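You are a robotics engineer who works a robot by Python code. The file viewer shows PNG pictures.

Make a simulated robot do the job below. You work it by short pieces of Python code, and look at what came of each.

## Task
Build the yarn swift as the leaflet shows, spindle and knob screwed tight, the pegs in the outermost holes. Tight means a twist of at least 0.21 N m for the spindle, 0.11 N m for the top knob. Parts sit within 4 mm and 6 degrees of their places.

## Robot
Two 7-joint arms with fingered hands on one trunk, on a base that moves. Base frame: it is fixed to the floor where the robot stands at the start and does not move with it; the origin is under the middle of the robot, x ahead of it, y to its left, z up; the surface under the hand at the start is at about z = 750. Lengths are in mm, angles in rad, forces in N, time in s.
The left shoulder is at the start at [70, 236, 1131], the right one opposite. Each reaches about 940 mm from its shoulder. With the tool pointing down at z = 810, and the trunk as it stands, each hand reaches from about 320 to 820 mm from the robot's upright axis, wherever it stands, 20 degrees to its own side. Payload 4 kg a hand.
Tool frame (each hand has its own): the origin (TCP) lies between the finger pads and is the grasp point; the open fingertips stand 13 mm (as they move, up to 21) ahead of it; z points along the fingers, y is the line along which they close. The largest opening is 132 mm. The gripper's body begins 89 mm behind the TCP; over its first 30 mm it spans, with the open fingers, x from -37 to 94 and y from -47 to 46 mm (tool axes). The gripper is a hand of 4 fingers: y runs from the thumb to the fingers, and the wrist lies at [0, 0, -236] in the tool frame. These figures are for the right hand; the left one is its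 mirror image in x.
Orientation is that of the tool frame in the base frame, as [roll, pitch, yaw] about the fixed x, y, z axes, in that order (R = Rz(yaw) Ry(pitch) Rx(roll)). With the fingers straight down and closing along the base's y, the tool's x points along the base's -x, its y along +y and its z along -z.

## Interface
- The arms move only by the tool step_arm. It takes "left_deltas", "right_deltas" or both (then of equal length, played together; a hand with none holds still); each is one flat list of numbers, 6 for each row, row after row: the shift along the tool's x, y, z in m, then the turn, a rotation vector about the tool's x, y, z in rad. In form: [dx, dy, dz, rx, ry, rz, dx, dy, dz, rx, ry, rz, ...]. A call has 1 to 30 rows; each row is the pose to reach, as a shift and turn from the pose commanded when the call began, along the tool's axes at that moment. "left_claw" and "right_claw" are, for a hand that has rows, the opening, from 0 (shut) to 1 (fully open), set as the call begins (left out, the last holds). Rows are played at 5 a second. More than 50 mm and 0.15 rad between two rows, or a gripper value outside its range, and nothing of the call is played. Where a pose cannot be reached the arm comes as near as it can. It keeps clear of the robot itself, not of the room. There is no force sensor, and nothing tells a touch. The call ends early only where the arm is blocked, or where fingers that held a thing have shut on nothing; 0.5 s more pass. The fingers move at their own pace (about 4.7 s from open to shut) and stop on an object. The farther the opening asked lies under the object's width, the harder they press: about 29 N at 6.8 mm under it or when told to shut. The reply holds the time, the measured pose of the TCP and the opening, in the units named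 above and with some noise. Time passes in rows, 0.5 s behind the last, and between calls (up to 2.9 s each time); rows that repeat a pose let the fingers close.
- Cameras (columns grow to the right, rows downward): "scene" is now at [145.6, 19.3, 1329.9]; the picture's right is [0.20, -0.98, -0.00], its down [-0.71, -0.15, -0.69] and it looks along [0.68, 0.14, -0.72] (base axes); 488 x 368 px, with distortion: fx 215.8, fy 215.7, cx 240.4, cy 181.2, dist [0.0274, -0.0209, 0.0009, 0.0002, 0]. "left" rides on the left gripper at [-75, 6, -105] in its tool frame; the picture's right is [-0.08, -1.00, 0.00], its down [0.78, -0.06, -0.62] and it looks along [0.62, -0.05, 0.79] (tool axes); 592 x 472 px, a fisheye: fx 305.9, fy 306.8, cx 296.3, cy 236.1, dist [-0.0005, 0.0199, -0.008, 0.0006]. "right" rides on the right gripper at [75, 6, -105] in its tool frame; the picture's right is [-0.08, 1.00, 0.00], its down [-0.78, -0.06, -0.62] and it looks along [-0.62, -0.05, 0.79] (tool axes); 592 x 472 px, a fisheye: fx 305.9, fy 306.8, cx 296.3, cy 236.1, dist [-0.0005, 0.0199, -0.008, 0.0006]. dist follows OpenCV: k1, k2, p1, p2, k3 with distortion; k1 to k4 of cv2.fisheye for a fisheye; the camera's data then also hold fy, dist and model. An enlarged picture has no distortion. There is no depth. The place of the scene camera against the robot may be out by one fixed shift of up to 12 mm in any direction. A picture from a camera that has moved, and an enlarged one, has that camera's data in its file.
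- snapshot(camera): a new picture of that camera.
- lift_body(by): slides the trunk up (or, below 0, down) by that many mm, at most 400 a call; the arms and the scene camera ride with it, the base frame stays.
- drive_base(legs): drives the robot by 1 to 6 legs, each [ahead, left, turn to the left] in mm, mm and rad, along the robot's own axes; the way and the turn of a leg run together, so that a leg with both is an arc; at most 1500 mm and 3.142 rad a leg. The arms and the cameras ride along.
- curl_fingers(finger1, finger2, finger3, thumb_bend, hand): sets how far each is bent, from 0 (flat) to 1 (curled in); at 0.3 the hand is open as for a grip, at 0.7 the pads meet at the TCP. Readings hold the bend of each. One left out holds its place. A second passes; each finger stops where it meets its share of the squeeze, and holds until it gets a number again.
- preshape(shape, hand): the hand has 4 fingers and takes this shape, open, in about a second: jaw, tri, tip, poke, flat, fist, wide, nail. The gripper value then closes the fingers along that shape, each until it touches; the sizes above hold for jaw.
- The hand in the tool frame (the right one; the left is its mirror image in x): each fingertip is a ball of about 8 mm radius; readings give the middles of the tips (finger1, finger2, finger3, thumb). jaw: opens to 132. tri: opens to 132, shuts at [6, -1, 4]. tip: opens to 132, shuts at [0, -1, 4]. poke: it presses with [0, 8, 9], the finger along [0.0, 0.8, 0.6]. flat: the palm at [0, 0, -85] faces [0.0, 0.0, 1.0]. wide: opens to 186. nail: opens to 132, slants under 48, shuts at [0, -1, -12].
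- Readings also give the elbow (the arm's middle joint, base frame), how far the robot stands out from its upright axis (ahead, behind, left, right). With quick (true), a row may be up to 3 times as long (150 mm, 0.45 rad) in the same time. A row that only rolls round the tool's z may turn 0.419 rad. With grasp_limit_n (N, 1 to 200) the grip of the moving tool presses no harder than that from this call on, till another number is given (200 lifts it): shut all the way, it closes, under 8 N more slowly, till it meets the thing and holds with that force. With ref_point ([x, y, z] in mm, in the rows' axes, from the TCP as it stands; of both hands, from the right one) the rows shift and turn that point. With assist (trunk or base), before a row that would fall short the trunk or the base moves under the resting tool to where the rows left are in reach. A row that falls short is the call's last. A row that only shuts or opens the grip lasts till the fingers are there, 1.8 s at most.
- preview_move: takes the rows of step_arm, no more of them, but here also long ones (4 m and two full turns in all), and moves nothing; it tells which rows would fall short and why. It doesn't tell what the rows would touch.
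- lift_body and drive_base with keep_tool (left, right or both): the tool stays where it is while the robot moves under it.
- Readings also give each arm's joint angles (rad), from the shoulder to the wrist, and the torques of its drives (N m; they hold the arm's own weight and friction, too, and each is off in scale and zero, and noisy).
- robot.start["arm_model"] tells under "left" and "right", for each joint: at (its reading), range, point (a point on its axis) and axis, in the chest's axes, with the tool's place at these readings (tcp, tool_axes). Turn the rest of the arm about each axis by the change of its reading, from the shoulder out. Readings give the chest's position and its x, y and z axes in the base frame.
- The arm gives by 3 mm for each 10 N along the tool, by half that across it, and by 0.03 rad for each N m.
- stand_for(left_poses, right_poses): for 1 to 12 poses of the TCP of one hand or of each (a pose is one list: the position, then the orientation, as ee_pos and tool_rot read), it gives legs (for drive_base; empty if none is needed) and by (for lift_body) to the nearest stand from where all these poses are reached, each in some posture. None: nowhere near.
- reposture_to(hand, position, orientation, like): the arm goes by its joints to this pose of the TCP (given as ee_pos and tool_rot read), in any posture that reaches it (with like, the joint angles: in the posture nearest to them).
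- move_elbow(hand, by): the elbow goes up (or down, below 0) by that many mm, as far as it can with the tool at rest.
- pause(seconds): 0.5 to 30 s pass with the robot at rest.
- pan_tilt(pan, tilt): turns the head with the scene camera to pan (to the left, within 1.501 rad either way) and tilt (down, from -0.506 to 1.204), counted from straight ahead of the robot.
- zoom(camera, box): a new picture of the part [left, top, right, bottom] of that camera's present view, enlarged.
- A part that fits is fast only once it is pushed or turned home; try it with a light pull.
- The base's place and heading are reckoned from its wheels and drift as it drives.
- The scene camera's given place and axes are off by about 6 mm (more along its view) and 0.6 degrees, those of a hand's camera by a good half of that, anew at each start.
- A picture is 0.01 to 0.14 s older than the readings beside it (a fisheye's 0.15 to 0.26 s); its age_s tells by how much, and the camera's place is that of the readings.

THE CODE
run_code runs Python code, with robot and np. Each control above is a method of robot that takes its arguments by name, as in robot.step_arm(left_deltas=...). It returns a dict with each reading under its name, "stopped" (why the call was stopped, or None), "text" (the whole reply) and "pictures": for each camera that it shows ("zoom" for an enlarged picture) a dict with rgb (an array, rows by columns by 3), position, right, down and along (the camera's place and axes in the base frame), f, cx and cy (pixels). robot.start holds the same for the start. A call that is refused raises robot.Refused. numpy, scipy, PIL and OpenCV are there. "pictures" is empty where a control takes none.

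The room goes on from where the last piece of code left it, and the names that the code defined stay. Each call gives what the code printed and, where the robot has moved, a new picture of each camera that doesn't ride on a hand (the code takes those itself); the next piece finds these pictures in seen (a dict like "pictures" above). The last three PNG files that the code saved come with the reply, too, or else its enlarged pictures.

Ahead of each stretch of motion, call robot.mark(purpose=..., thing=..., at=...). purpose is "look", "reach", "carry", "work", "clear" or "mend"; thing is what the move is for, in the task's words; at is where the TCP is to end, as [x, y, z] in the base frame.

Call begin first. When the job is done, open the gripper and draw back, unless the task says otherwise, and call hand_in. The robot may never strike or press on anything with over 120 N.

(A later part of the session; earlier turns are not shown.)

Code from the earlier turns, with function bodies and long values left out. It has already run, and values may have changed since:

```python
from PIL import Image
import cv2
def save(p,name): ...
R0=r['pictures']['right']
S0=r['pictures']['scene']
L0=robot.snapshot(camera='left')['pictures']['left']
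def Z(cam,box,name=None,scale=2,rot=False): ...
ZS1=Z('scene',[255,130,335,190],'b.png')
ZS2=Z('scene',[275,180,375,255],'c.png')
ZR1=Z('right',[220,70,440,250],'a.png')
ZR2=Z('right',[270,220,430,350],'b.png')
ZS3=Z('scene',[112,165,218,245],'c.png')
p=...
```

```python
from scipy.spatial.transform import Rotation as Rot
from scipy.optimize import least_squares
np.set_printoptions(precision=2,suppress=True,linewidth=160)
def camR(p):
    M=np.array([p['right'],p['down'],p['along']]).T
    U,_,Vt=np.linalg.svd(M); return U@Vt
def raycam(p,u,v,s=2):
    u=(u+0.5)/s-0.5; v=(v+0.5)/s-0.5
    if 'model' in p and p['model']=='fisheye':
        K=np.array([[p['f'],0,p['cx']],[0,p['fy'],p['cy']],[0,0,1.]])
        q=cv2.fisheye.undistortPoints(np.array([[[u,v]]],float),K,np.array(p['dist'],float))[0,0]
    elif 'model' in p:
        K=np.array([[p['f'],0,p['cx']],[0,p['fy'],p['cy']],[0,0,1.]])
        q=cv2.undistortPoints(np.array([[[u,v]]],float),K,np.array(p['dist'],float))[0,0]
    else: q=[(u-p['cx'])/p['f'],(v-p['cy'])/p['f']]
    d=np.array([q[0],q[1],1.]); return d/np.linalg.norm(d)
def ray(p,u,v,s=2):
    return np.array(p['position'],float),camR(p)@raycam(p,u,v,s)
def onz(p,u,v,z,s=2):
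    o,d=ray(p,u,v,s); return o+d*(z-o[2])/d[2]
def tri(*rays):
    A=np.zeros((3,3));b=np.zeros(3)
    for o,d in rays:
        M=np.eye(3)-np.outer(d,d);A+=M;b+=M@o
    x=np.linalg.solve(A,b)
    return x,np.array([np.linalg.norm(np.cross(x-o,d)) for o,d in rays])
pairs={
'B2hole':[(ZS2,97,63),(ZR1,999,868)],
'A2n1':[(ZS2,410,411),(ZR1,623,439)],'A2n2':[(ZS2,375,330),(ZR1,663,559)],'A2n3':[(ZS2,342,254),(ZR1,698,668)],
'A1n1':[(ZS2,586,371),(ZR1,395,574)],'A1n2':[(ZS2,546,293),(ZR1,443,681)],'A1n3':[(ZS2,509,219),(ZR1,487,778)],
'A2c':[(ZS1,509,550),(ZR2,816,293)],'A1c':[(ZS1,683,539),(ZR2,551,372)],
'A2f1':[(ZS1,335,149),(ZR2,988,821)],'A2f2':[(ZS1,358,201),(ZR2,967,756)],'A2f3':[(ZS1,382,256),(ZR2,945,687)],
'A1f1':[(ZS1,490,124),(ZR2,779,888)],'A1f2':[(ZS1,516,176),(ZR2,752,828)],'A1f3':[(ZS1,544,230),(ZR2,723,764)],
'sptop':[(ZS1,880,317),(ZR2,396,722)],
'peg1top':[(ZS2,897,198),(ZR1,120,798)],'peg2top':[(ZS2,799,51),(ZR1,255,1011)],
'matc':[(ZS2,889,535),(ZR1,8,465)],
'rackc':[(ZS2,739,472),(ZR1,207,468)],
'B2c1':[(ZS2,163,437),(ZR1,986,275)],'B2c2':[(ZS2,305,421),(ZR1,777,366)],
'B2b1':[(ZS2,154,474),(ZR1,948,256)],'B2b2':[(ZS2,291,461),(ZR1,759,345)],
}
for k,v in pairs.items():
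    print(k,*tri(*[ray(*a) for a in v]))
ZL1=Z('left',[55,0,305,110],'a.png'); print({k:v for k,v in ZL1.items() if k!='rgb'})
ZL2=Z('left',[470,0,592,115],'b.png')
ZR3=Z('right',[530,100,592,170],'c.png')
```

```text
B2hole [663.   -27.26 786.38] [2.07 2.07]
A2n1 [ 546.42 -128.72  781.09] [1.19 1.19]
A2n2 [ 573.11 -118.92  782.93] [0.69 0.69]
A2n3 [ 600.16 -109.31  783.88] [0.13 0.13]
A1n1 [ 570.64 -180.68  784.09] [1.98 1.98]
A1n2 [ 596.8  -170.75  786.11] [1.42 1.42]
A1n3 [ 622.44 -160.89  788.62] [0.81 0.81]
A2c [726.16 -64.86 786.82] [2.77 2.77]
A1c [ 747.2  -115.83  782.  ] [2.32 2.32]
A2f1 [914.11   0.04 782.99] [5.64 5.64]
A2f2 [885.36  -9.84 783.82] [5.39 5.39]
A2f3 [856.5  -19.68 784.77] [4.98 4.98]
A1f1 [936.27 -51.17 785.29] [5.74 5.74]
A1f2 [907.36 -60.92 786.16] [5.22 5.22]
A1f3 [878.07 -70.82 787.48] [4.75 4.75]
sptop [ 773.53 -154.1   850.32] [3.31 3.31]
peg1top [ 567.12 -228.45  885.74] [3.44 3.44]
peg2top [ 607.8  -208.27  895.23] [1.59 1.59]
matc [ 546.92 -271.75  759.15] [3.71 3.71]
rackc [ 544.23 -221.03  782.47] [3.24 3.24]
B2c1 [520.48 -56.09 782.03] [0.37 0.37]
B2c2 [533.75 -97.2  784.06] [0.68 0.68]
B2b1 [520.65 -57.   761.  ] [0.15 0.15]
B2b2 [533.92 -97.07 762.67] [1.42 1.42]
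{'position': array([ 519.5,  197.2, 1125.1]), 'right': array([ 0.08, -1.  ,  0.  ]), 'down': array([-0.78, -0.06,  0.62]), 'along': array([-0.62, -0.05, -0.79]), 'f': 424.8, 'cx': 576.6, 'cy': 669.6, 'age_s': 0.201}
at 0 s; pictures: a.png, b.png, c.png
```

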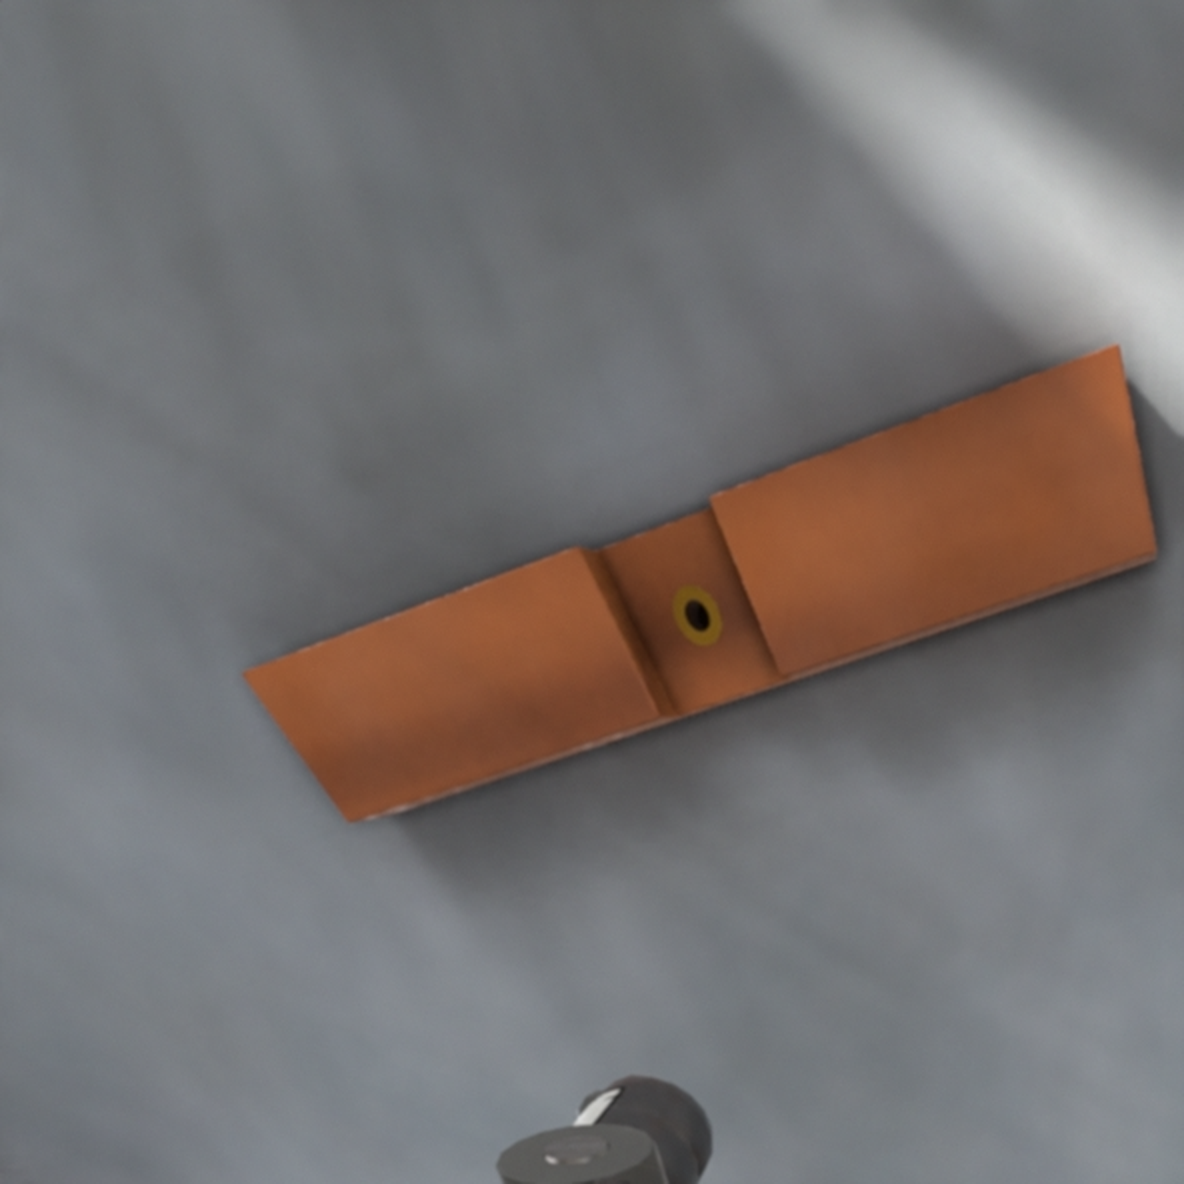

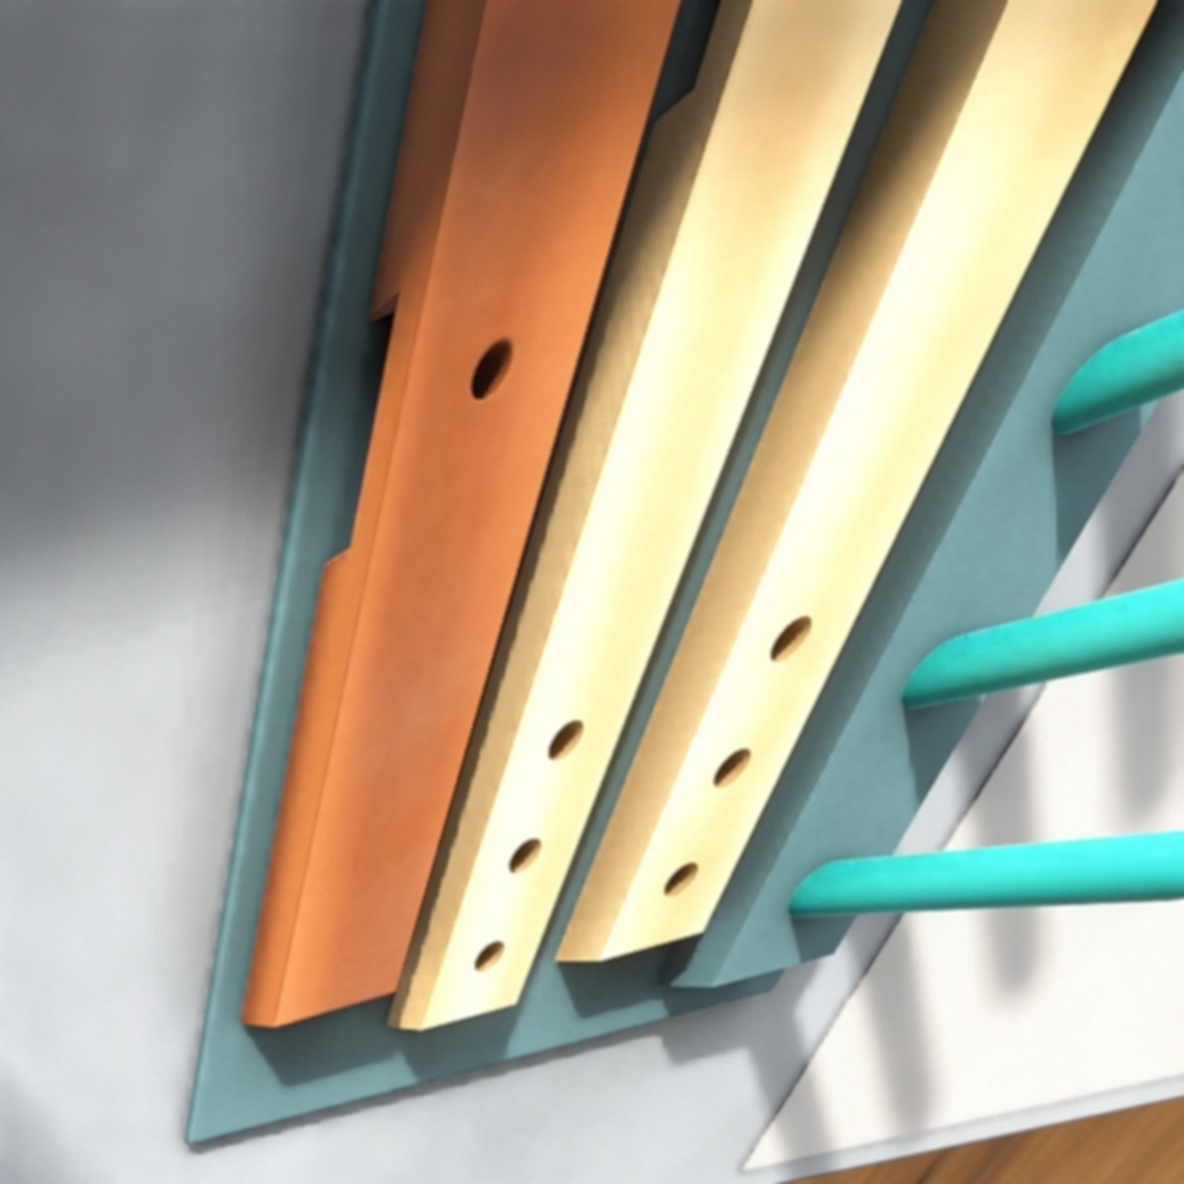

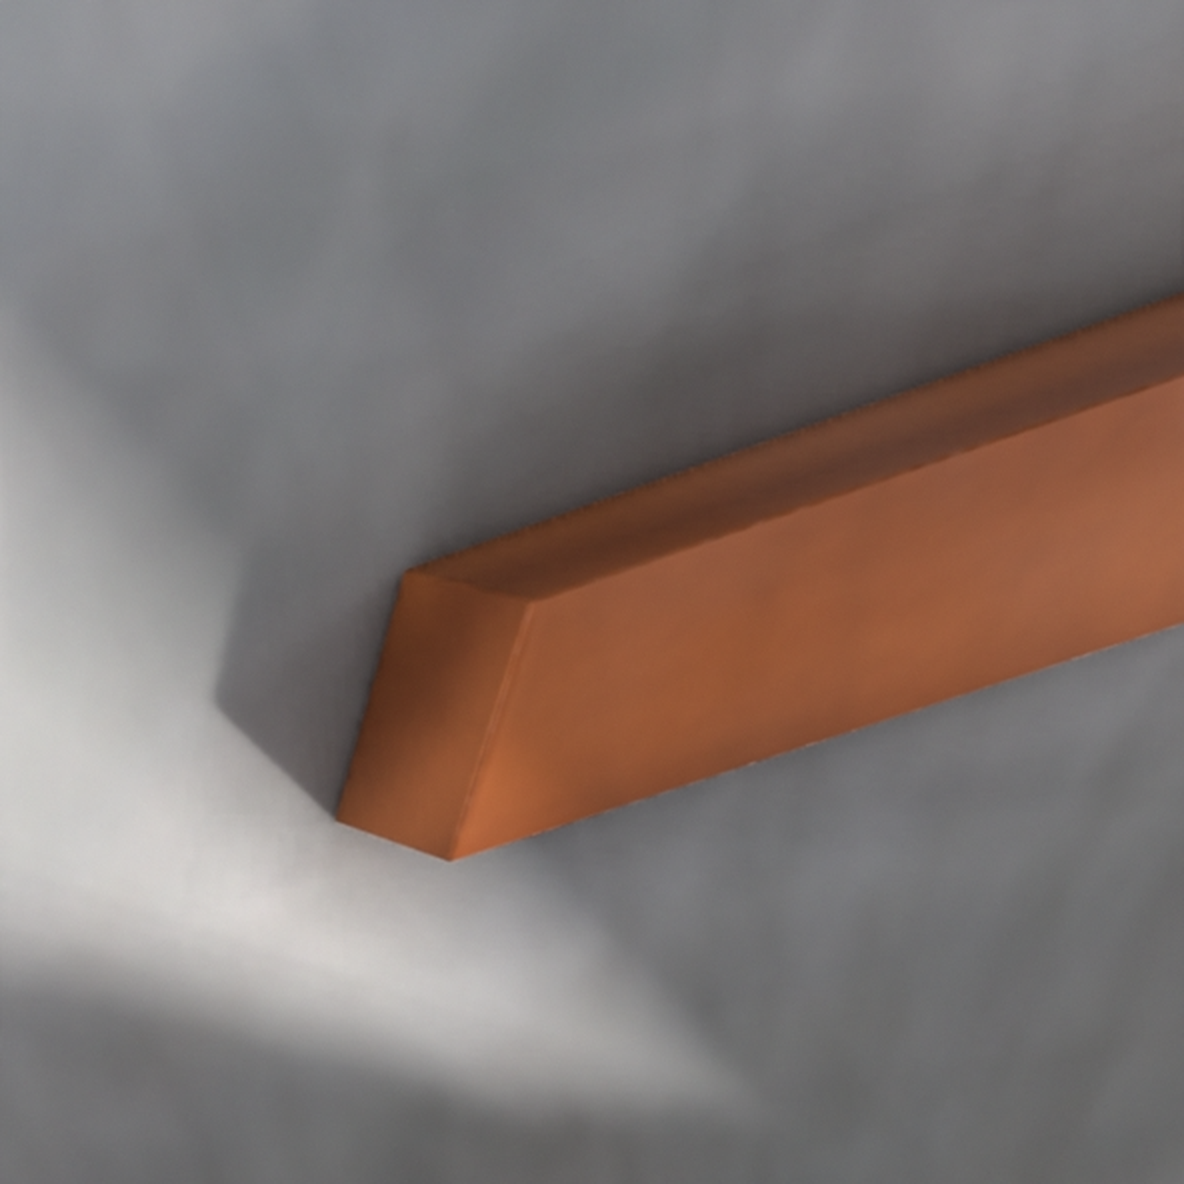

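```python
for p in (ZS1,ZS2,ZS3,S0): p['cam']='scene'
for p in (ZR1,ZR2,ZR3,R0): p['cam']='right'
for p in (ZL1,ZL2,L0): p['cam']='left'
def Z(cam,box,name=None,scale=2,rot=False):
    p=robot.zoom(camera=cam,box=[int(b) for b in box])['pictures']['zoom']; p['cam']=cam
    if name:
        im=Image.fromarray(p['rgb'])
        if scale!=1: im=im.resize((int(im.width*scale),int(im.height*scale)),Image.LANCZOS)
        if rot: im=im.rotate(180)
        im.save(name)
    return p
OBS={k:list(v) for k,v in pairs.items()}
def add(k,p,u,v): OBS.setdefault(k,[]).append((p,u,v))
for k,u,v in [('B2hole',492,369),('A2n1',489,955),('A2n2',525,855),('A2n3',566,739),('A1n1',681,878),('A1n2',732,767),('A1n3',791,638),('B2c1',274,1026),('B2b1',244,1022),('rackc',714,986)]: add(k,ZL2,u,v)
add('matc2',ZL2,189,1140); add('matc2',ZS2,153,619)
for k,a,b in [('B1hole',(506,353),(696,615)),('B1fl',(69,322),(243,673)),('B1nl',(37,421),(349,821)),('B1fr',(929,256),(1119,345)),('B1nr',(932,350),(1155,551)),('B1n_fl',(443,293),(578,547)),('B1n_fr',(570,283),(711,496)),('B1n_nl',(424,391),(661,714)),('B1n_nr',(560,379),(781,674))]:
    add(k,ZS3,*a); add(k,ZL1,*b)
add('B1fr',ZR3,451,861); add('B1nr',ZR3,532,602); add('B1nrb',ZR3,405,572); add('B1nrb',ZS3,937,386)
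LEVEL=[['A2n1','A2n2','A2n3','A1n1','A1n2','A1n3','A2c','A2f1','A2f2','A2f3','A1f1','A1f2','A1f3'],['B2hole','B2c1','B2c2'],['B2b1','B2b2','matc','matc2'],['B1fl','B1nl','B1fr','B1nr','B1n_fl','B1n_fr','B1n_nl','B1n_nr'],['peg1top','peg2top']]
CAMS=['scene','left','right']
CAL={c:np.zeros(6) for c in CAMS}
def campose(p,cal=None):
    c=(cal or CAL)[p['cam']]; R=camR(p)
    return np.array(p['position'],float)+R@c[:3], R@Rot.from_rotvec(c[3:]).as_matrix()
def ray(p,u,v,s=2):
    o,R=campose(p); return o,R@raycam(p,u,v,s)
def proj(p,X,s=2):
    o,R=campose(p); q=(np.atleast_2d(X)-o)@R
    if 'model' in p:
        K=np.array([[p['f'],0,p['cx']],[0,p['fy'],p['cy']],[0,0,1.]])
        if p['model']=='fisheye': uv=cv2.fisheye.projectPoints(q[None].astype(float),np.zeros(3),np.zeros(3),K,np.array(p['dist'],float))[0].reshape(-1,2)
        else: uv=cv2.projectPoints(q,np.zeros(3),np.zeros(3),K,np.array(p['dist'],float))[0].reshape(-1,2)
    else: uv=q[:,:2]/q[:,2:]*p['f']+[p['cx'],p['cy']]
    return np.squeeze((uv+0.5)*s-0.5)
PT={}
def BA(verbose=True,extra=None):
    names=[k for k in OBS if len(OBS[k])>1 or any(k in L for L in LEVEL)]
    idx={k:i for i,k in enumerate(names)}
    X0=np.array([PT[k] if k in PT else (tri(*[ray(*a) for a in OBS[k]])[0] if len(OBS[k])>1 else onz(*OBS[k][0],780)) for k in names])
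    views={}; ob=[]
    for k in names:
        for p,u,v in OBS[k]:
            key=(p['cam'],)+tuple(np.round(p['position'],1))+tuple(np.round(p['right'],4))
            if key not in views: views[key]=(len(views),p)
            ob.append((idx[k],views[key][0],raycam(p,u,v),p['f']))
    V=[p for _,p in views.values()]; nv=len(V)
    Vo=np.array([p['position'] for p in V],float); VR=np.array([camR(p) for p in V]); Vc=np.array([CAMS.index(p['cam']) for p in V])
    oi=np.array([o[0] for o in ob]); ov=np.array([o[1] for o in ob]); od=np.array([o[2] for o in ob]); sg=np.array([np.hypot(0.5/o[3],0.0003) for o in ob])
    pri=np.array([[8,8,10,.01,.01,.01],[2.5,2.5,3,.005,.005,.005],[2.5,2.5,3,.005,.005,.005]])
    def f(x,raw=False):
        c=x[:18].reshape(3,6); e=x[18:18+6*nv].reshape(nv,6); X=x[18+6*nv:].reshape(-1,3)
        cc=c[Vc]+e
        o=Vo+np.einsum('nij,nj->ni',VR,cc[:,:3]); R=VR@Rot.from_rotvec(cc[:,3:]).as_matrix()
        q=np.einsum('ni,nij->nj',X[oi]-o[ov],R[ov]); n=np.linalg.norm(q,axis=1,keepdims=True)
        if raw: return np.linalg.norm(q/n-od,axis=1)*n[:,0]
        res=[((q/n-od)/sg[:,None]).ravel(),(c/pri).ravel(),(e/[.3,.3,.3,.001,.001,.001]).ravel()]
        for L in LEVEL:
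            z=X[[idx[k] for k in L if k in idx],2]; res.append((z-z.mean())/0.1)
        if extra: res.append(np.array(extra({k:X[i] for k,i in idx.items()})))
        return np.concatenate(res)
    x0=np.concatenate([np.concatenate([CAL[c] for c in CAMS]),np.zeros(6*nv),X0.ravel()])
    s=least_squares(f,x0,x_scale='jac',loss='soft_l1',f_scale=2)
    cov=np.linalg.pinv(s.jac.T@s.jac,rcond=1e-18); sd=np.sqrt(np.diag(cov))
    for i,c in enumerate(CAMS):
        CAL[c]=s.x[6*i:6*i+6]; print(c,CAL[c][:3],np.degrees(CAL[c][3:]),'sd',sd[6*i:6*i+3],np.degrees(sd[6*i+3:6*i+6]))
    X=s.x[18+6*nv:].reshape(-1,3); sx=sd[18+6*nv:].reshape(-1,3); rr=f(s.x,True)
    for k,i in idx.items():
        PT[k]=X[i]
        if verbose is True or (verbose and any(k.startswith(v) for v in verbose)): print(k,X[i],'sd',sx[i],'res',rr[oi==i])
    print('cost',s.cost,'n',len(ob),'max res',rr.max(),names[oi[rr.argmax()]])
BA()
```

```text
scene [-6.55  0.79 10.11] [-0.5   0.11 -0.66] sd [2.86 2.59 4.07] [0.18 0.22 0.17]
left [ 0.22 -1.61 -0.53] [ 0.1   0.1  -0.05] sd [2.39 2.21 2.24] [0.23 0.18 0.18]
right [-0.67 -0.58 -3.  ] [-0.11  0.07  0.06] sd [2.45 2.04 2.3 ] [0.18 0.18 0.18]
B2hole [669.25 -21.48 773.63] sd [3.01 2.11 3.92] res [0.1  0.08 0.12]
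A2n1 [ 549.76 -125.89  769.27] sd [2.38 2.4  3.99] res [0.17 0.09 0.13]
A2n2 [ 578.05 -115.79  769.27] sd [2.49 2.36 3.99] res [0.18 0.05 0.23]
A2n3 [ 606.49 -105.85  769.27] sd [2.63 2.33 3.99] res [0.15 0.05 0.15]
A1n1 [ 576.73 -179.71  769.27] sd [2.53 2.75 3.99] res [0.04 0.02 0.14]
A1n2 [ 604.99 -169.72  769.27] sd [2.67 2.7  3.99] res [0.14 0.07 0.18]
A1n3 [ 633.3  -159.7   769.27] sd [2.83 2.66 3.99] res [0.01 0.03 0.22]
A2c [738.7  -59.48 769.27] sd [3.56 2.3  3.99] res [0.33 0.12]
A1c [ 765.55 -112.53  759.8 ] sd [4.01 2.55 4.24] res [0.11 0.05]
A2f1 [926.91   6.8  769.27] sd [5.33 2.57 3.99] res [0.17 0.08]
A2f2 [898.69  -3.14 769.27] sd [5.04 2.51 3.99] res [0.09 0.06]
A2f3 [870.43 -13.04 769.27] sd [4.76 2.45 3.99] res [0.17 0.07]
A1f1 [953.5  -45.32 769.27] sd [5.62 2.66 3.99] res [0.12 0.08]
A1f2 [925.24 -55.32 769.27] sd [5.33 2.62 3.99] res [0.12 0.06]
A1f3 [897.   -65.43 769.27] sd [5.04 2.59 3.99] res [0.13 0.08]
sptop [ 800.1  -152.92  826.57] sd [4.35 2.74 3.73] res [0.16 0.06]
peg1top [ 578.98 -231.63  866.63] sd [2.63 3.09 3.49] res [0.12 0.04]
peg2top [ 631.18 -213.42  866.63] sd [2.97 2.97 3.49] res [0.1  0.03]
matc [ 549.27 -271.09  751.83] sd [2.56 3.5  4.13] res [0.33 0.13]
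rackc [ 547.88 -220.43  771.78] sd [2.48 3.05 4.11] res [0.32 0.16 0.39]
B2c1 [521.24 -51.89 773.64] sd [2.26 2.07 3.92] res [0.06 0.03 0.28]
B2c2 [535.88 -93.61 773.64] sd [2.32 2.23 3.92] res [0.33 0.15]
B2b1 [521.49 -53.02 751.86] sd [2.3  2.1  4.12] res [0.47 0.17 0.64]
B2b2 [536.23 -93.44 751.85] sd [2.36 2.26 4.13] res [0.77 0.41]
matc2 [473.64 -55.28 751.82] sd [2.25 2.1  4.13] res [1.91 0.5 ]
B1hole [524.72 347.63 757.55] sd [2.58 3.85 4.26] res [0.13 0.15]
B1fl [497.6  496.68 767.42] sd [2.75 5.2  4.02] res [0.12 0.21]
B1nl [457.04 482.51 767.43] sd [2.69 5.05 4.02] res [0.26 0.37]
B1fr [592.62 212.09 767.42] sd [2.67 2.75 4.02] res [0.14 0.08 0.12]
B1nr [551.53 198.41 767.42] sd [2.47 2.64 4.02] res [0.13 0.25 0.06]
B1n_fl [538.12 375.66 767.42] sd [2.64 4.07 4.02] res [0.24 0.3 ]
B1n_fr [552.53 332.95 767.41] sd [2.63 3.69 4.02] res [0.48 0.56]
B1n_nl [497.29 361.99 767.41] sd [2.51 3.93 4.02] res [0.23 0.26]
B1n_nr [511.75 319.2  767.42] sd [2.48 3.56 4.02] res [0.22 0.27]
B1nrb [551.55 198.2  746.33] sd [2.54 2.73 4.28] res [0.11 0.2 ]
cost 17.937868662527475 n 82 max res 1.9129845794259932 matc2
at 0 s; pictures: none, as the robot has not moved
```

```python
th=np.radians(19.5); U=np.array([np.cos(th),np.sin(th),0]); N=np.array([-np.sin(th),np.cos(th),0]); EZ=np.array([0,0,1.])
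def un(p): return np.array([p@U,p@N,p[2]])
for k,(u,v,z) in dict(corner=(277,902,746),er=(1463,750,746),em=(800,835,746),el=(30,1088,746),base1=(680,1042,250),base2=(835,1082,250),drL=(470,990,50),drR=(890,952,50),drLt=(443,957,200),drRt=(888,915,200)).items():
    p=onz(S0,u,v,z,3); print(k,p,un(p))
for k,(pp,u,v,z) in dict(washer=(ZS1,161,184,756),wl=(ZS1,114,186,756),wr=(ZS1,208,186,756),knobtop=(ZS1,189,259,776),kl=(ZS1,141,272,769),kr=(ZS1,240,272,769),rackfar=(ZS1,720,377,771.8),rackfar2=(ZR2,513,609,771.8),rackn2=(ZS2,865,458,771.8),
   A1c1=(ZR1,294,526,769.3),A1c2=(ZR1,429,470,769.3),A1c3=(ZR2,737,940,769.3),A1c4=(ZR2,857,911,769.3),A2c1=(ZR1,522,386,769.3),A2c2=(ZR1,672,319,769.3),A1n1=(ZS1,617,484,769.3),A1n2=(ZS1,725,475,769.3),A1n3=(ZS1,658,563,769.3),A1n4=(ZS1,769,553,769.3),B2f1=(ZS1,169,350,773.6),B2f2=(ZS1,303,340,773.6)).items():
    p=onz(pp,u,v,z); print(k,p,un(p))
for k in PT: print(k,un(PT[k]))
print('hub top',tri(ray(ZS1,848,403),ray(ZR2,385,600)))
ZS4=Z('scene',[258,138,286,160],'a.png')
ZR4=Z('right',[308,270,348,315],'b.png')
ZL3=Z('left',[230,140,440,330],'c.png')
```

```text
corner [223.58 399.98 746.  ] [344.27 302.4  746.  ]
er [ 575.48 -609.21  746.  ] [ 339.11 -766.37  746.  ]
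em [363.09  -0.43 746.  ] [ 342.12 -121.6   746.  ]
el [ 77.21 493.15 746.  ] [237.4  439.09 746.  ]
base1 [252.57  96.17 250.  ] [270.19   6.34 250.  ]
base2 [ 255.12 -106.58  250.  ] [ 204.91 -185.63  250.  ]
drL [264.67 459.39  50.  ] [402.84 344.69  50.  ]
drR [ 463.95 -206.49   50.  ] [ 368.41 -349.52   50.  ]
drLt [280.2  466.33 200.  ] [419.79 346.05 200.  ]
drRt [ 476.07 -174.25  200.  ] [ 390.6  -323.17  200.  ]
washer [911.26  64.4  756.  ] [ 880.49 -243.48  756.  ]
wl [906.45  80.33 756.  ] [ 881.28 -226.85  756.  ]
wr [913.79  48.18 756.  ] [ 877.46 -259.61  756.  ]
knobtop [846.33  49.09 776.  ] [ 814.17 -236.24  776.  ]
kl [844.92  64.05 769.  ] [ 817.84 -221.67  769.  ]
kr [852.19  32.11 769.  ] [ 814.03 -254.2   769.  ]
rackfar [ 829.94 -121.54  771.8 ] [ 741.76 -391.61  771.8 ]
rackfar2 [ 830.07 -121.09  771.8 ] [ 742.04 -391.23  771.8 ]
rackn2 [ 560.79 -258.12  771.8 ] [ 442.46 -430.51  771.8 ]
A1c1 [ 563.42 -202.49  769.3 ] [ 463.51 -378.95  769.3 ]
A1c2 [ 553.1  -170.11  769.3 ] [ 464.59 -344.98  769.3 ]
A1c3 [977.64 -54.68 769.3 ] [ 903.31 -377.89  769.3 ]
A1c4 [965.92 -22.74 769.3 ] [ 902.93 -343.87  769.3 ]
A2c1 [ 536.65 -148.5   769.3 ] [ 456.3  -319.12  769.3 ]
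A2c2 [ 525.59 -116.06  769.3 ] [ 456.7  -284.85  769.3 ]
A1n1 [775.39 -90.67 769.3 ] [ 700.64 -344.3   769.3 ]
A1n2 [ 786.76 -122.94  769.3 ] [ 700.6  -378.51  769.3 ]
A1n3 [ 743.39 -102.85  769.3 ] [ 666.42 -345.1   769.3 ]
A1n4 [ 754.95 -135.11  769.3 ] [ 666.54 -379.37  769.3 ]
B2f1 [802.25  49.98 773.6 ] [ 772.91 -220.68  773.6 ]
B2f2 [816.57   8.85 773.6 ] [ 772.69 -264.23  773.6 ]
B2hole [ 623.7  -243.65  773.63]
A2n1 [ 476.2  -302.18  769.27]
A2n2 [ 506.24 -302.11  769.27]
A2n3 [ 536.37 -302.23  769.27]
A1n1 [ 483.66 -361.92  769.27]
A1n2 [ 513.64 -361.93  769.27]
A1n3 [ 543.66 -361.94  769.27]
A2c [ 676.48 -302.65  769.27]
A1c [ 684.08 -361.62  759.8 ]
A2f1 [ 876.01 -303.    769.27]
A2f2 [ 846.1  -302.95  769.27]
A2f3 [ 816.15 -302.85  769.27]
A1f1 [ 883.69 -361.    769.27]
A1f2 [ 853.7  -360.99  769.27]
A1f3 [ 823.71 -361.11  769.27]
sptop [ 703.16 -411.23  826.57]
peg1top [ 468.45 -411.61  866.63]
peg2top [ 523.73 -411.87  866.63]
matc [ 427.27 -438.89  751.83]
rackc [ 442.87 -390.67  771.78]
B2c1 [ 474.02 -222.91  773.64]
B2c2 [ 473.9  -267.12  773.64]
B2b1 [ 473.88 -224.05  751.86]
B2b2 [ 474.29 -267.08  751.85]
matc2 [ 428.02 -210.22  751.82]
B1hole [610.67 152.53 757.55]
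B1fl [634.86 302.09 767.42]
B1nl [591.89 302.27 767.43]
B1fr [629.43   2.1  767.42]
B1nr [586.13   2.93 767.42]
B1n_fl [632.65 174.48 767.42]
B1n_fr [631.98 129.42 767.41]
B1n_nl [589.6  175.23 767.41]
B1n_nr [588.95 130.06 767.42]
B1nrb [586.07   2.72 746.33]
hub top (array([ 798.24, -152.76,  794.71]), array([0.13, 0.13]))
at 0 s; pictures: a.png, b.png, c.png
```

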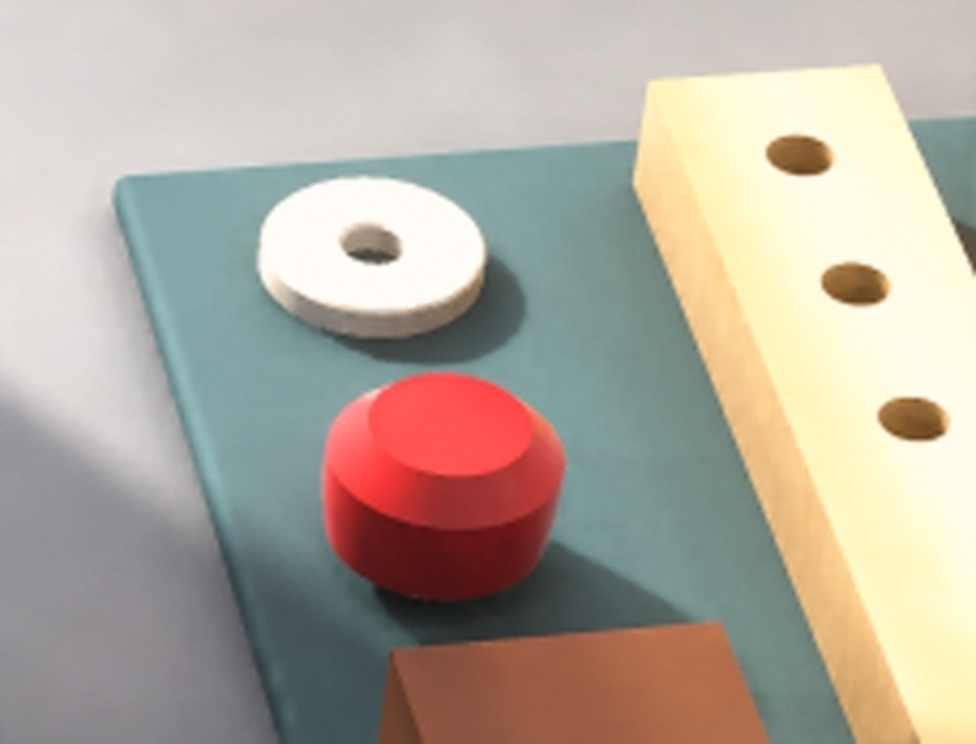

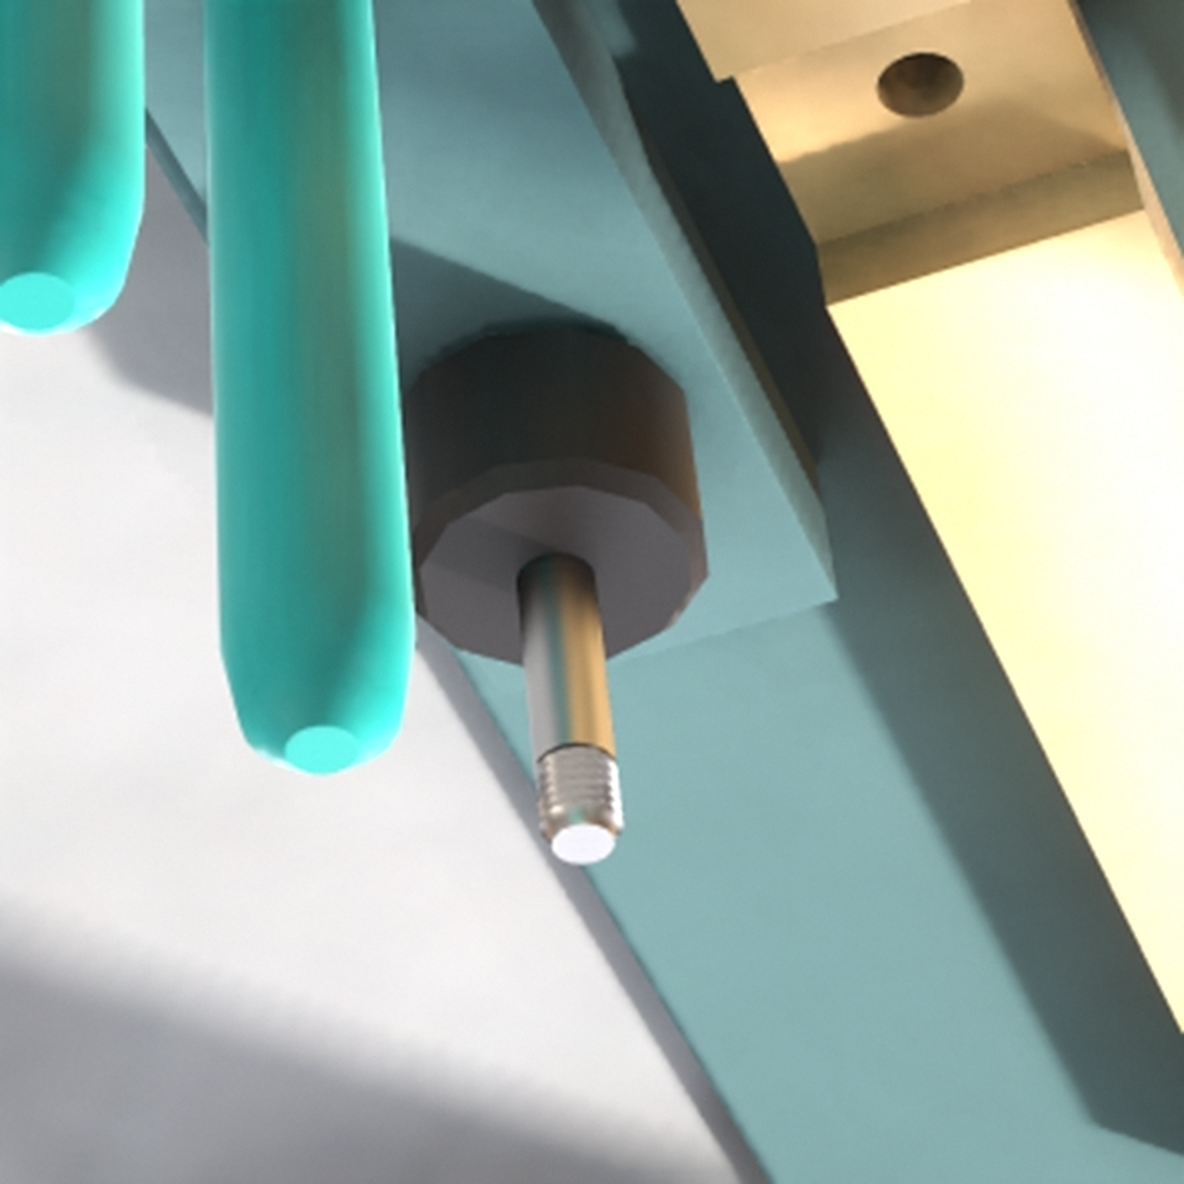

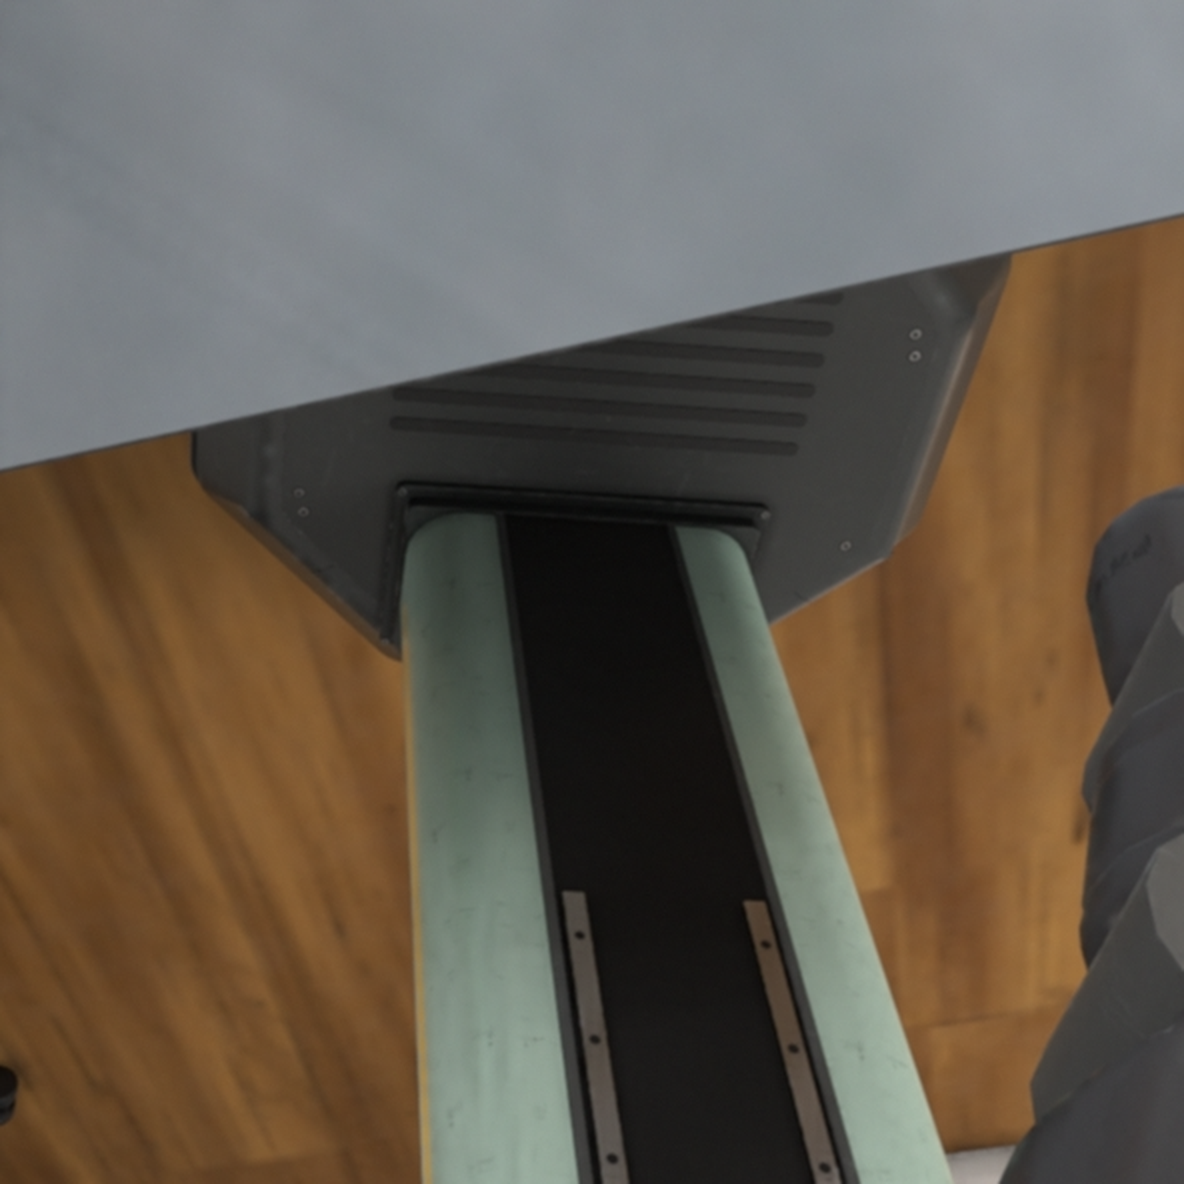

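```python
ZS5=Z('scene',[130,268,320,368],'a.png')
AM=robot.start['arm_model']
def FK(hand,q,full=False):
    m=AM[hand]; R=np.eye(3); t=np.zeros(3); pts=[]; ax=[]
    for i in range(7):
        a=np.array(m['axis'][i]); a=a/np.linalg.norm(a); p=np.array(m['point'][i])
        pts.append(R@p+t); ax.append(R@a)
        Ri=cv2.Rodrigues(a*(q[i]-m['at'][i]))[0]
        t=t+R@(p-Ri@p); R=R@Ri
    P=R@np.array(m['tcp'])+t; T=R@np.array(m['tool_axes']).T
    if full: return P,T,np.array(pts),np.array(ax)
    return P,T
def IK(hand,P,T,q0,marg=0.03):
    rg=np.array(AM[hand]['range']); lo=rg[:,0]+marg; hi=rg[:,1]-marg
    q0=np.clip(q0,lo+1e-6,hi-1e-6)
    def f(q):
        p,t=FK(hand,q); return np.concatenate([(p-P),300*cv2.Rodrigues(t@T.T)[0].ravel(),0.5*(q-q0)])
    s=least_squares(f,q0,bounds=(lo,hi),max_nfev=60)
    return s.x,np.linalg.norm(s.fun[:6])
def Rz(a): return Rot.from_rotvec([0,0,a]).as_matrix()
D0=np.diag([-1.,1,-1])
def down(a): return Rz(a)@D0     # a: yaw from the default
def W(u,n,z): return U*u+N*n+EZ*z
def reach(hand,stand,P,T,q0=None):
    c=W(stand[0],stand[1],stand[3]); Rc=Rz(stand[2])
    return IK(hand,Rc.T@(P-c),Rc.T@T,np.array(AM[hand]['at']) if q0 is None else q0)
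tg={'B2':(690,-244,765),'B2p':(677,152,760),'spin':(703,-411,785),'ctr':(611,152,780),'ctrH':(611,152,870),'wash':(880,-243,760),'washH':(880,-243,820),'knob':(815,-237,770),'A1':(757,-361,765),'A2':(745,-303,765),'A2p':(680,152,810),'A1pL':(611,225,810),'A1pR':(611,80,810),'peg1':(468,-411,850),'hF':(811,152,890),'hL':(611,352,890),'hN':(411,152,890),'hR':(611,-48,890)}
for stand in [(0,0,0,1131),(90,-60,th,1131),(90,-60,th,1050),(90,0,th,1080)]:
    print(stand)
    for h in ('right','left'):
        print(' ',h,{k:int(reach(h,stand,W(*v),down(th))[1]) for k,v in tg.items()})
```

```text
(0, 0, 0, 1131)
  right {'B2': 35, 'B2p': 151, 'spin': 56, 'ctr': 119, 'ctrH': 117, 'wash': 173, 'washH': 168, 'knob': 124, 'A1': 88, 'A2': 75, 'A2p': 151, 'A1pL': 160, 'A1pR': 80, 'peg1': 0, 'hF': 221, 'hL': 240, 'hN': 53, 'hR': 25}
  left {'B2': 35, 'B2p': 0, 'spin': 124, 'ctr': 0, 'ctrH': 0, 'wash': 147, 'washH': 143, 'knob': 103, 'A1': 125, 'A2': 91, 'A2p': 0, 'A1pL': 0, 'A1pR': 0, 'peg1': 59, 'hF': 16, 'hL': 5, 'hN': 5, 'hR': 0}
(90, -60, np.float64(0.34033920413889424), 1131)
  right {'B2': 0, 'B2p': 54, 'spin': 0, 'ctr': 30, 'ctrH': 29, 'wash': 49, 'washH': 47, 'knob': 4, 'A1': 0, 'A2': 0, 'A2p': 53, 'A1pL': 76, 'A1pR': 0, 'peg1': 0, 'hF': 108, 'hL': 160, 'hN': 7, 'hR': 0}
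  left {'B2': 44, 'B2p': 0, 'spin': 146, 'ctr': 0, 'ctrH': 0, 'wash': 134, 'washH': 129, 'knob': 97, 'A1': 138, 'A2': 100, 'A2p': 0, 'A1pL': 0, 'A1pR': 0, 'peg1': 102, 'hF': 3, 'hL': 0, 'hN': 20, 'hR': 0}
(90, -60, np.float64(0.34033920413889424), 1050)
  right {'B2': 0, 'B2p': 52, 'spin': 0, 'ctr': 29, 'ctrH': 32, 'wash': 47, 'washH': 50, 'knob': 4, 'A1': 0, 'A2': 0, 'A2p': 53, 'A1pL': 75, 'A1pR': 0, 'peg1': 0, 'hF': 109, 'hL': 161, 'hN': 0, 'hR': 0}
  left {'B2': 41, 'B2p': 0, 'spin': 144, 'ctr': 0, 'ctrH': 0, 'wash': 128, 'washH': 127, 'knob': 92, 'A1': 135, 'A2': 96, 'A2p': 0, 'A1pL': 0, 'A1pR': 0, 'peg1': 99, 'hF': 15, 'hL': 0, 'hN': 12, 'hR': 0}
(90, 0, np.float64(0.34033920413889424), 1080)
  right {'B2': 0, 'B2p': 19, 'spin': 0, 'ctr': 0, 'ctrH': 0, 'wash': 46, 'washH': 47, 'knob': 2, 'A1': 0, 'A2': 0, 'A2p': 20, 'A1pL': 37, 'A1pR': 0, 'peg1': 20, 'hF': 78, 'hL': 120, 'hN': 0, 'hR': 0}
  left {'B2': 75, 'B2p': 0, 'spin': 183, 'ctr': 0, 'ctrH': 0, 'wash': 161, 'washH': 158, 'knob': 125, 'A1': 171, 'A2': 132, 'A2p': 0, 'A1pL': 0, 'A1pR': 0, 'peg1': 143, 'hF': 11, 'hL': 0, 'hN': 7, 'hR': 0}
at 0 s; pictures: a.png
```

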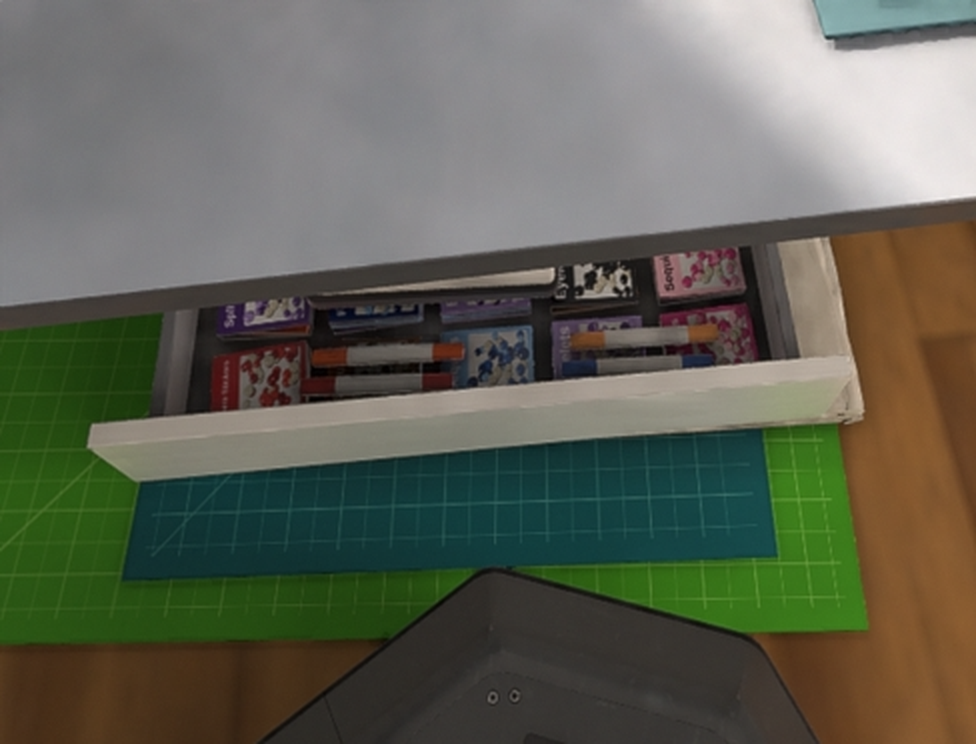

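```python
def IK(hand,P,T,q0,marg=0.02):
    rg=np.array(AM[hand]['range']); lo=rg[:,0]+marg; hi=rg[:,1]-marg
    q0=np.clip(q0,lo+1e-6,hi-1e-6); w=1000
    def f(q):
        p,t=FK(hand,q); return np.concatenate([(p-P),w*cv2.Rodrigues(t@T.T)[0].ravel(),0.5*(q-q0)])
    def J(q):
        p,t,pts,ax=FK(hand,q,True); return np.vstack([np.cross(ax,p-pts).T,w*ax.T,0.5*np.eye(7)])
    s=least_squares(f,q0,J,bounds=(lo,hi),max_nfev=40,ftol=1e-4)
    return s.x,np.linalg.norm(s.fun[:6])
def tilt(T,a): return T@Rot.from_rotvec([0,a,0]).as_matrix()  # >0: fingers swing toward tool +x
for k,(u,v) in dict(lfR=(747,458),lfL=(440,470),cup=(1160,500)).items(): print(k,un(onz(S0,u,v,746,3)))
d=np.radians
TR={'B2n':(W(560,-244,765),down(th)),'B2f':(W(690,-244,765),down(th)),'B2pn':(W(547,152,790),down(th)),'B2pf':(W(677,152,790),down(th)),'spin':(W(703,-411,785),down(th)),'ctr':(W(611,152,780),down(th)),'ctrH':(W(611,152,860),down(th)),
'wash':(W(880,-243,765),down(th)),'wash15':(W(880,-243,765),tilt(down(th),d(-15))),'knob':(W(815,-237,770),down(th)),'A1':(W(757,-361,765),down(th)),'A1pR':(W(611,80,830),down(th-d(90))),'peg1':(W(468,-411,850),down(th)),'peg1H':(W(468,-411,890),down(th)),'hN':(W(411,152,900),down(th)),'hR':(W(611,-48,900),down(th))}
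TL={'hold':(W(613,280,760),tilt(down(th+d(90)),d(30))),'hF':(W(811,152,890),down(th)),'hL':(W(611,352,890),down(th))}
import time; t0=time.time()
for stand in [(80,0,th+d(10),1131),(80,-20,th+d(15),1131),(70,-20,th+d(20),1131),(80,20,th+d(15),1131),(60,0,th+d(20),1131),(60,0,th+d(28),1131)]:
    print(np.round(stand,2))
    print('  R',{k:int(reach('right',stand,*v)[1]) for k,v in TR.items()})
    print('  L',{k:int(reach('left',stand,*v)[1]) for k,v in TL.items()})
print(time.time()-t0)
def pose6(P,T): return [float(x) for x in list(P)+list(Rot.from_matrix(T).as_euler('xyz'))]
r=robot.stand_for(right_poses=[pose6(*TR[k]) for k in ('B2f','B2pf','spin','ctrH','knob','A1','wash15','peg1')],left_poses=[pose6(*TL['hold'])]); print(r)
```

```text
lfR [ 850.84 -154.67  746.  ]
lfL [873.58 263.98 746.  ]
cup [ 701.4  -678.17  746.  ]
[  80.      0.      0.51 1131.  ]
  R {'B2n': 0, 'B2f': 0, 'B2pn': 0, 'B2pf': 0, 'spin': 0, 'ctr': 0, 'ctrH': 0, 'wash': 37, 'wash15': 0, 'knob': 0, 'A1': 0, 'A1pR': 11, 'peg1': 74, 'peg1H': 95, 'hN': 0, 'hR': 0}
  L {'hold': 0, 'hF': 54, 'hL': 0}
[  80.   -20.     0.6 1131. ]
  R {'B2n': 0, 'B2f': 0, 'B2pn': 0, 'B2pf': 0, 'spin': 0, 'ctr': 0, 'ctrH': 0, 'wash': 19, 'wash15': 0, 'knob': 0, 'A1': 0, 'A1pR': 27, 'peg1': 103, 'peg1H': 124, 'hN': 0, 'hR': 0}
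  L {'hold': 0, 'hF': 70, 'hL': 0}
[  70.    -20.      0.69 1131.  ]
  R {'B2n': 0, 'B2f': 0, 'B2pn': 0, 'B2pf': 0, 'spin': 0, 'ctr': 0, 'ctrH': 0, 'wash': 12, 'wash15': 0, 'knob': 0, 'A1': 0, 'A1pR': 35, 'peg1': 0, 'peg1H': 160, 'hN': 0, 'hR': 0}
  L {'hold': 0, 'hF': 99, 'hL': 0}
[  80.    20.     0.6 1131. ]
  R {'B2n': 0, 'B2f': 0, 'B2pn': 0, 'B2pf': 0, 'spin': 0, 'ctr': 0, 'ctrH': 0, 'wash': 21, 'wash15': 0, 'knob': 0, 'A1': 0, 'A1pR': 28, 'peg1': 0, 'peg1H': 148, 'hN': 0, 'hR': 0}
  L {'hold': 0, 'hF': 74, 'hL': 0}
[  60.      0.      0.69 1131.  ]
  R {'B2n': 0, 'B2f': 0, 'B2pn': 0, 'B2pf': 0, 'spin': 0, 'ctr': 0, 'ctrH': 0, 'wash': 22, 'wash15': 0, 'knob': 0, 'A1': 0, 'A1pR': 26, 'peg1': 0, 'peg1H': 166, 'hN': 0, 'hR': 0}
  L {'hold': 0, 'hF': 111, 'hL': 0}
[  60.      0.      0.83 1131.  ]
  R {'B2n': 0, 'B2f': 0, 'B2pn': 0, 'B2pf': 0, 'spin': 0, 'ctr': 0, 'ctrH': 0, 'wash': 0, 'wash15': 0, 'knob': 0, 'A1': 0, 'A1pR': 50, 'peg1': 0, 'peg1H': 0, 'hN': 0, 'hR': 0}
  L {'hold': 0, 'hF': 161, 'hL': 0}
1.4428906440734863
{'stopped': None, 'text': 'legs: [[75.0, 0.0, 0.0], [0.0, 0.0, 0.524]]\nby: -100.0', 'legs': [[75.0, 0.0, 0.0], [0.0, 0.0, 0.524]], 'by': -100.0, 'pictures': {}}
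at 0 s; pictures: scene
```

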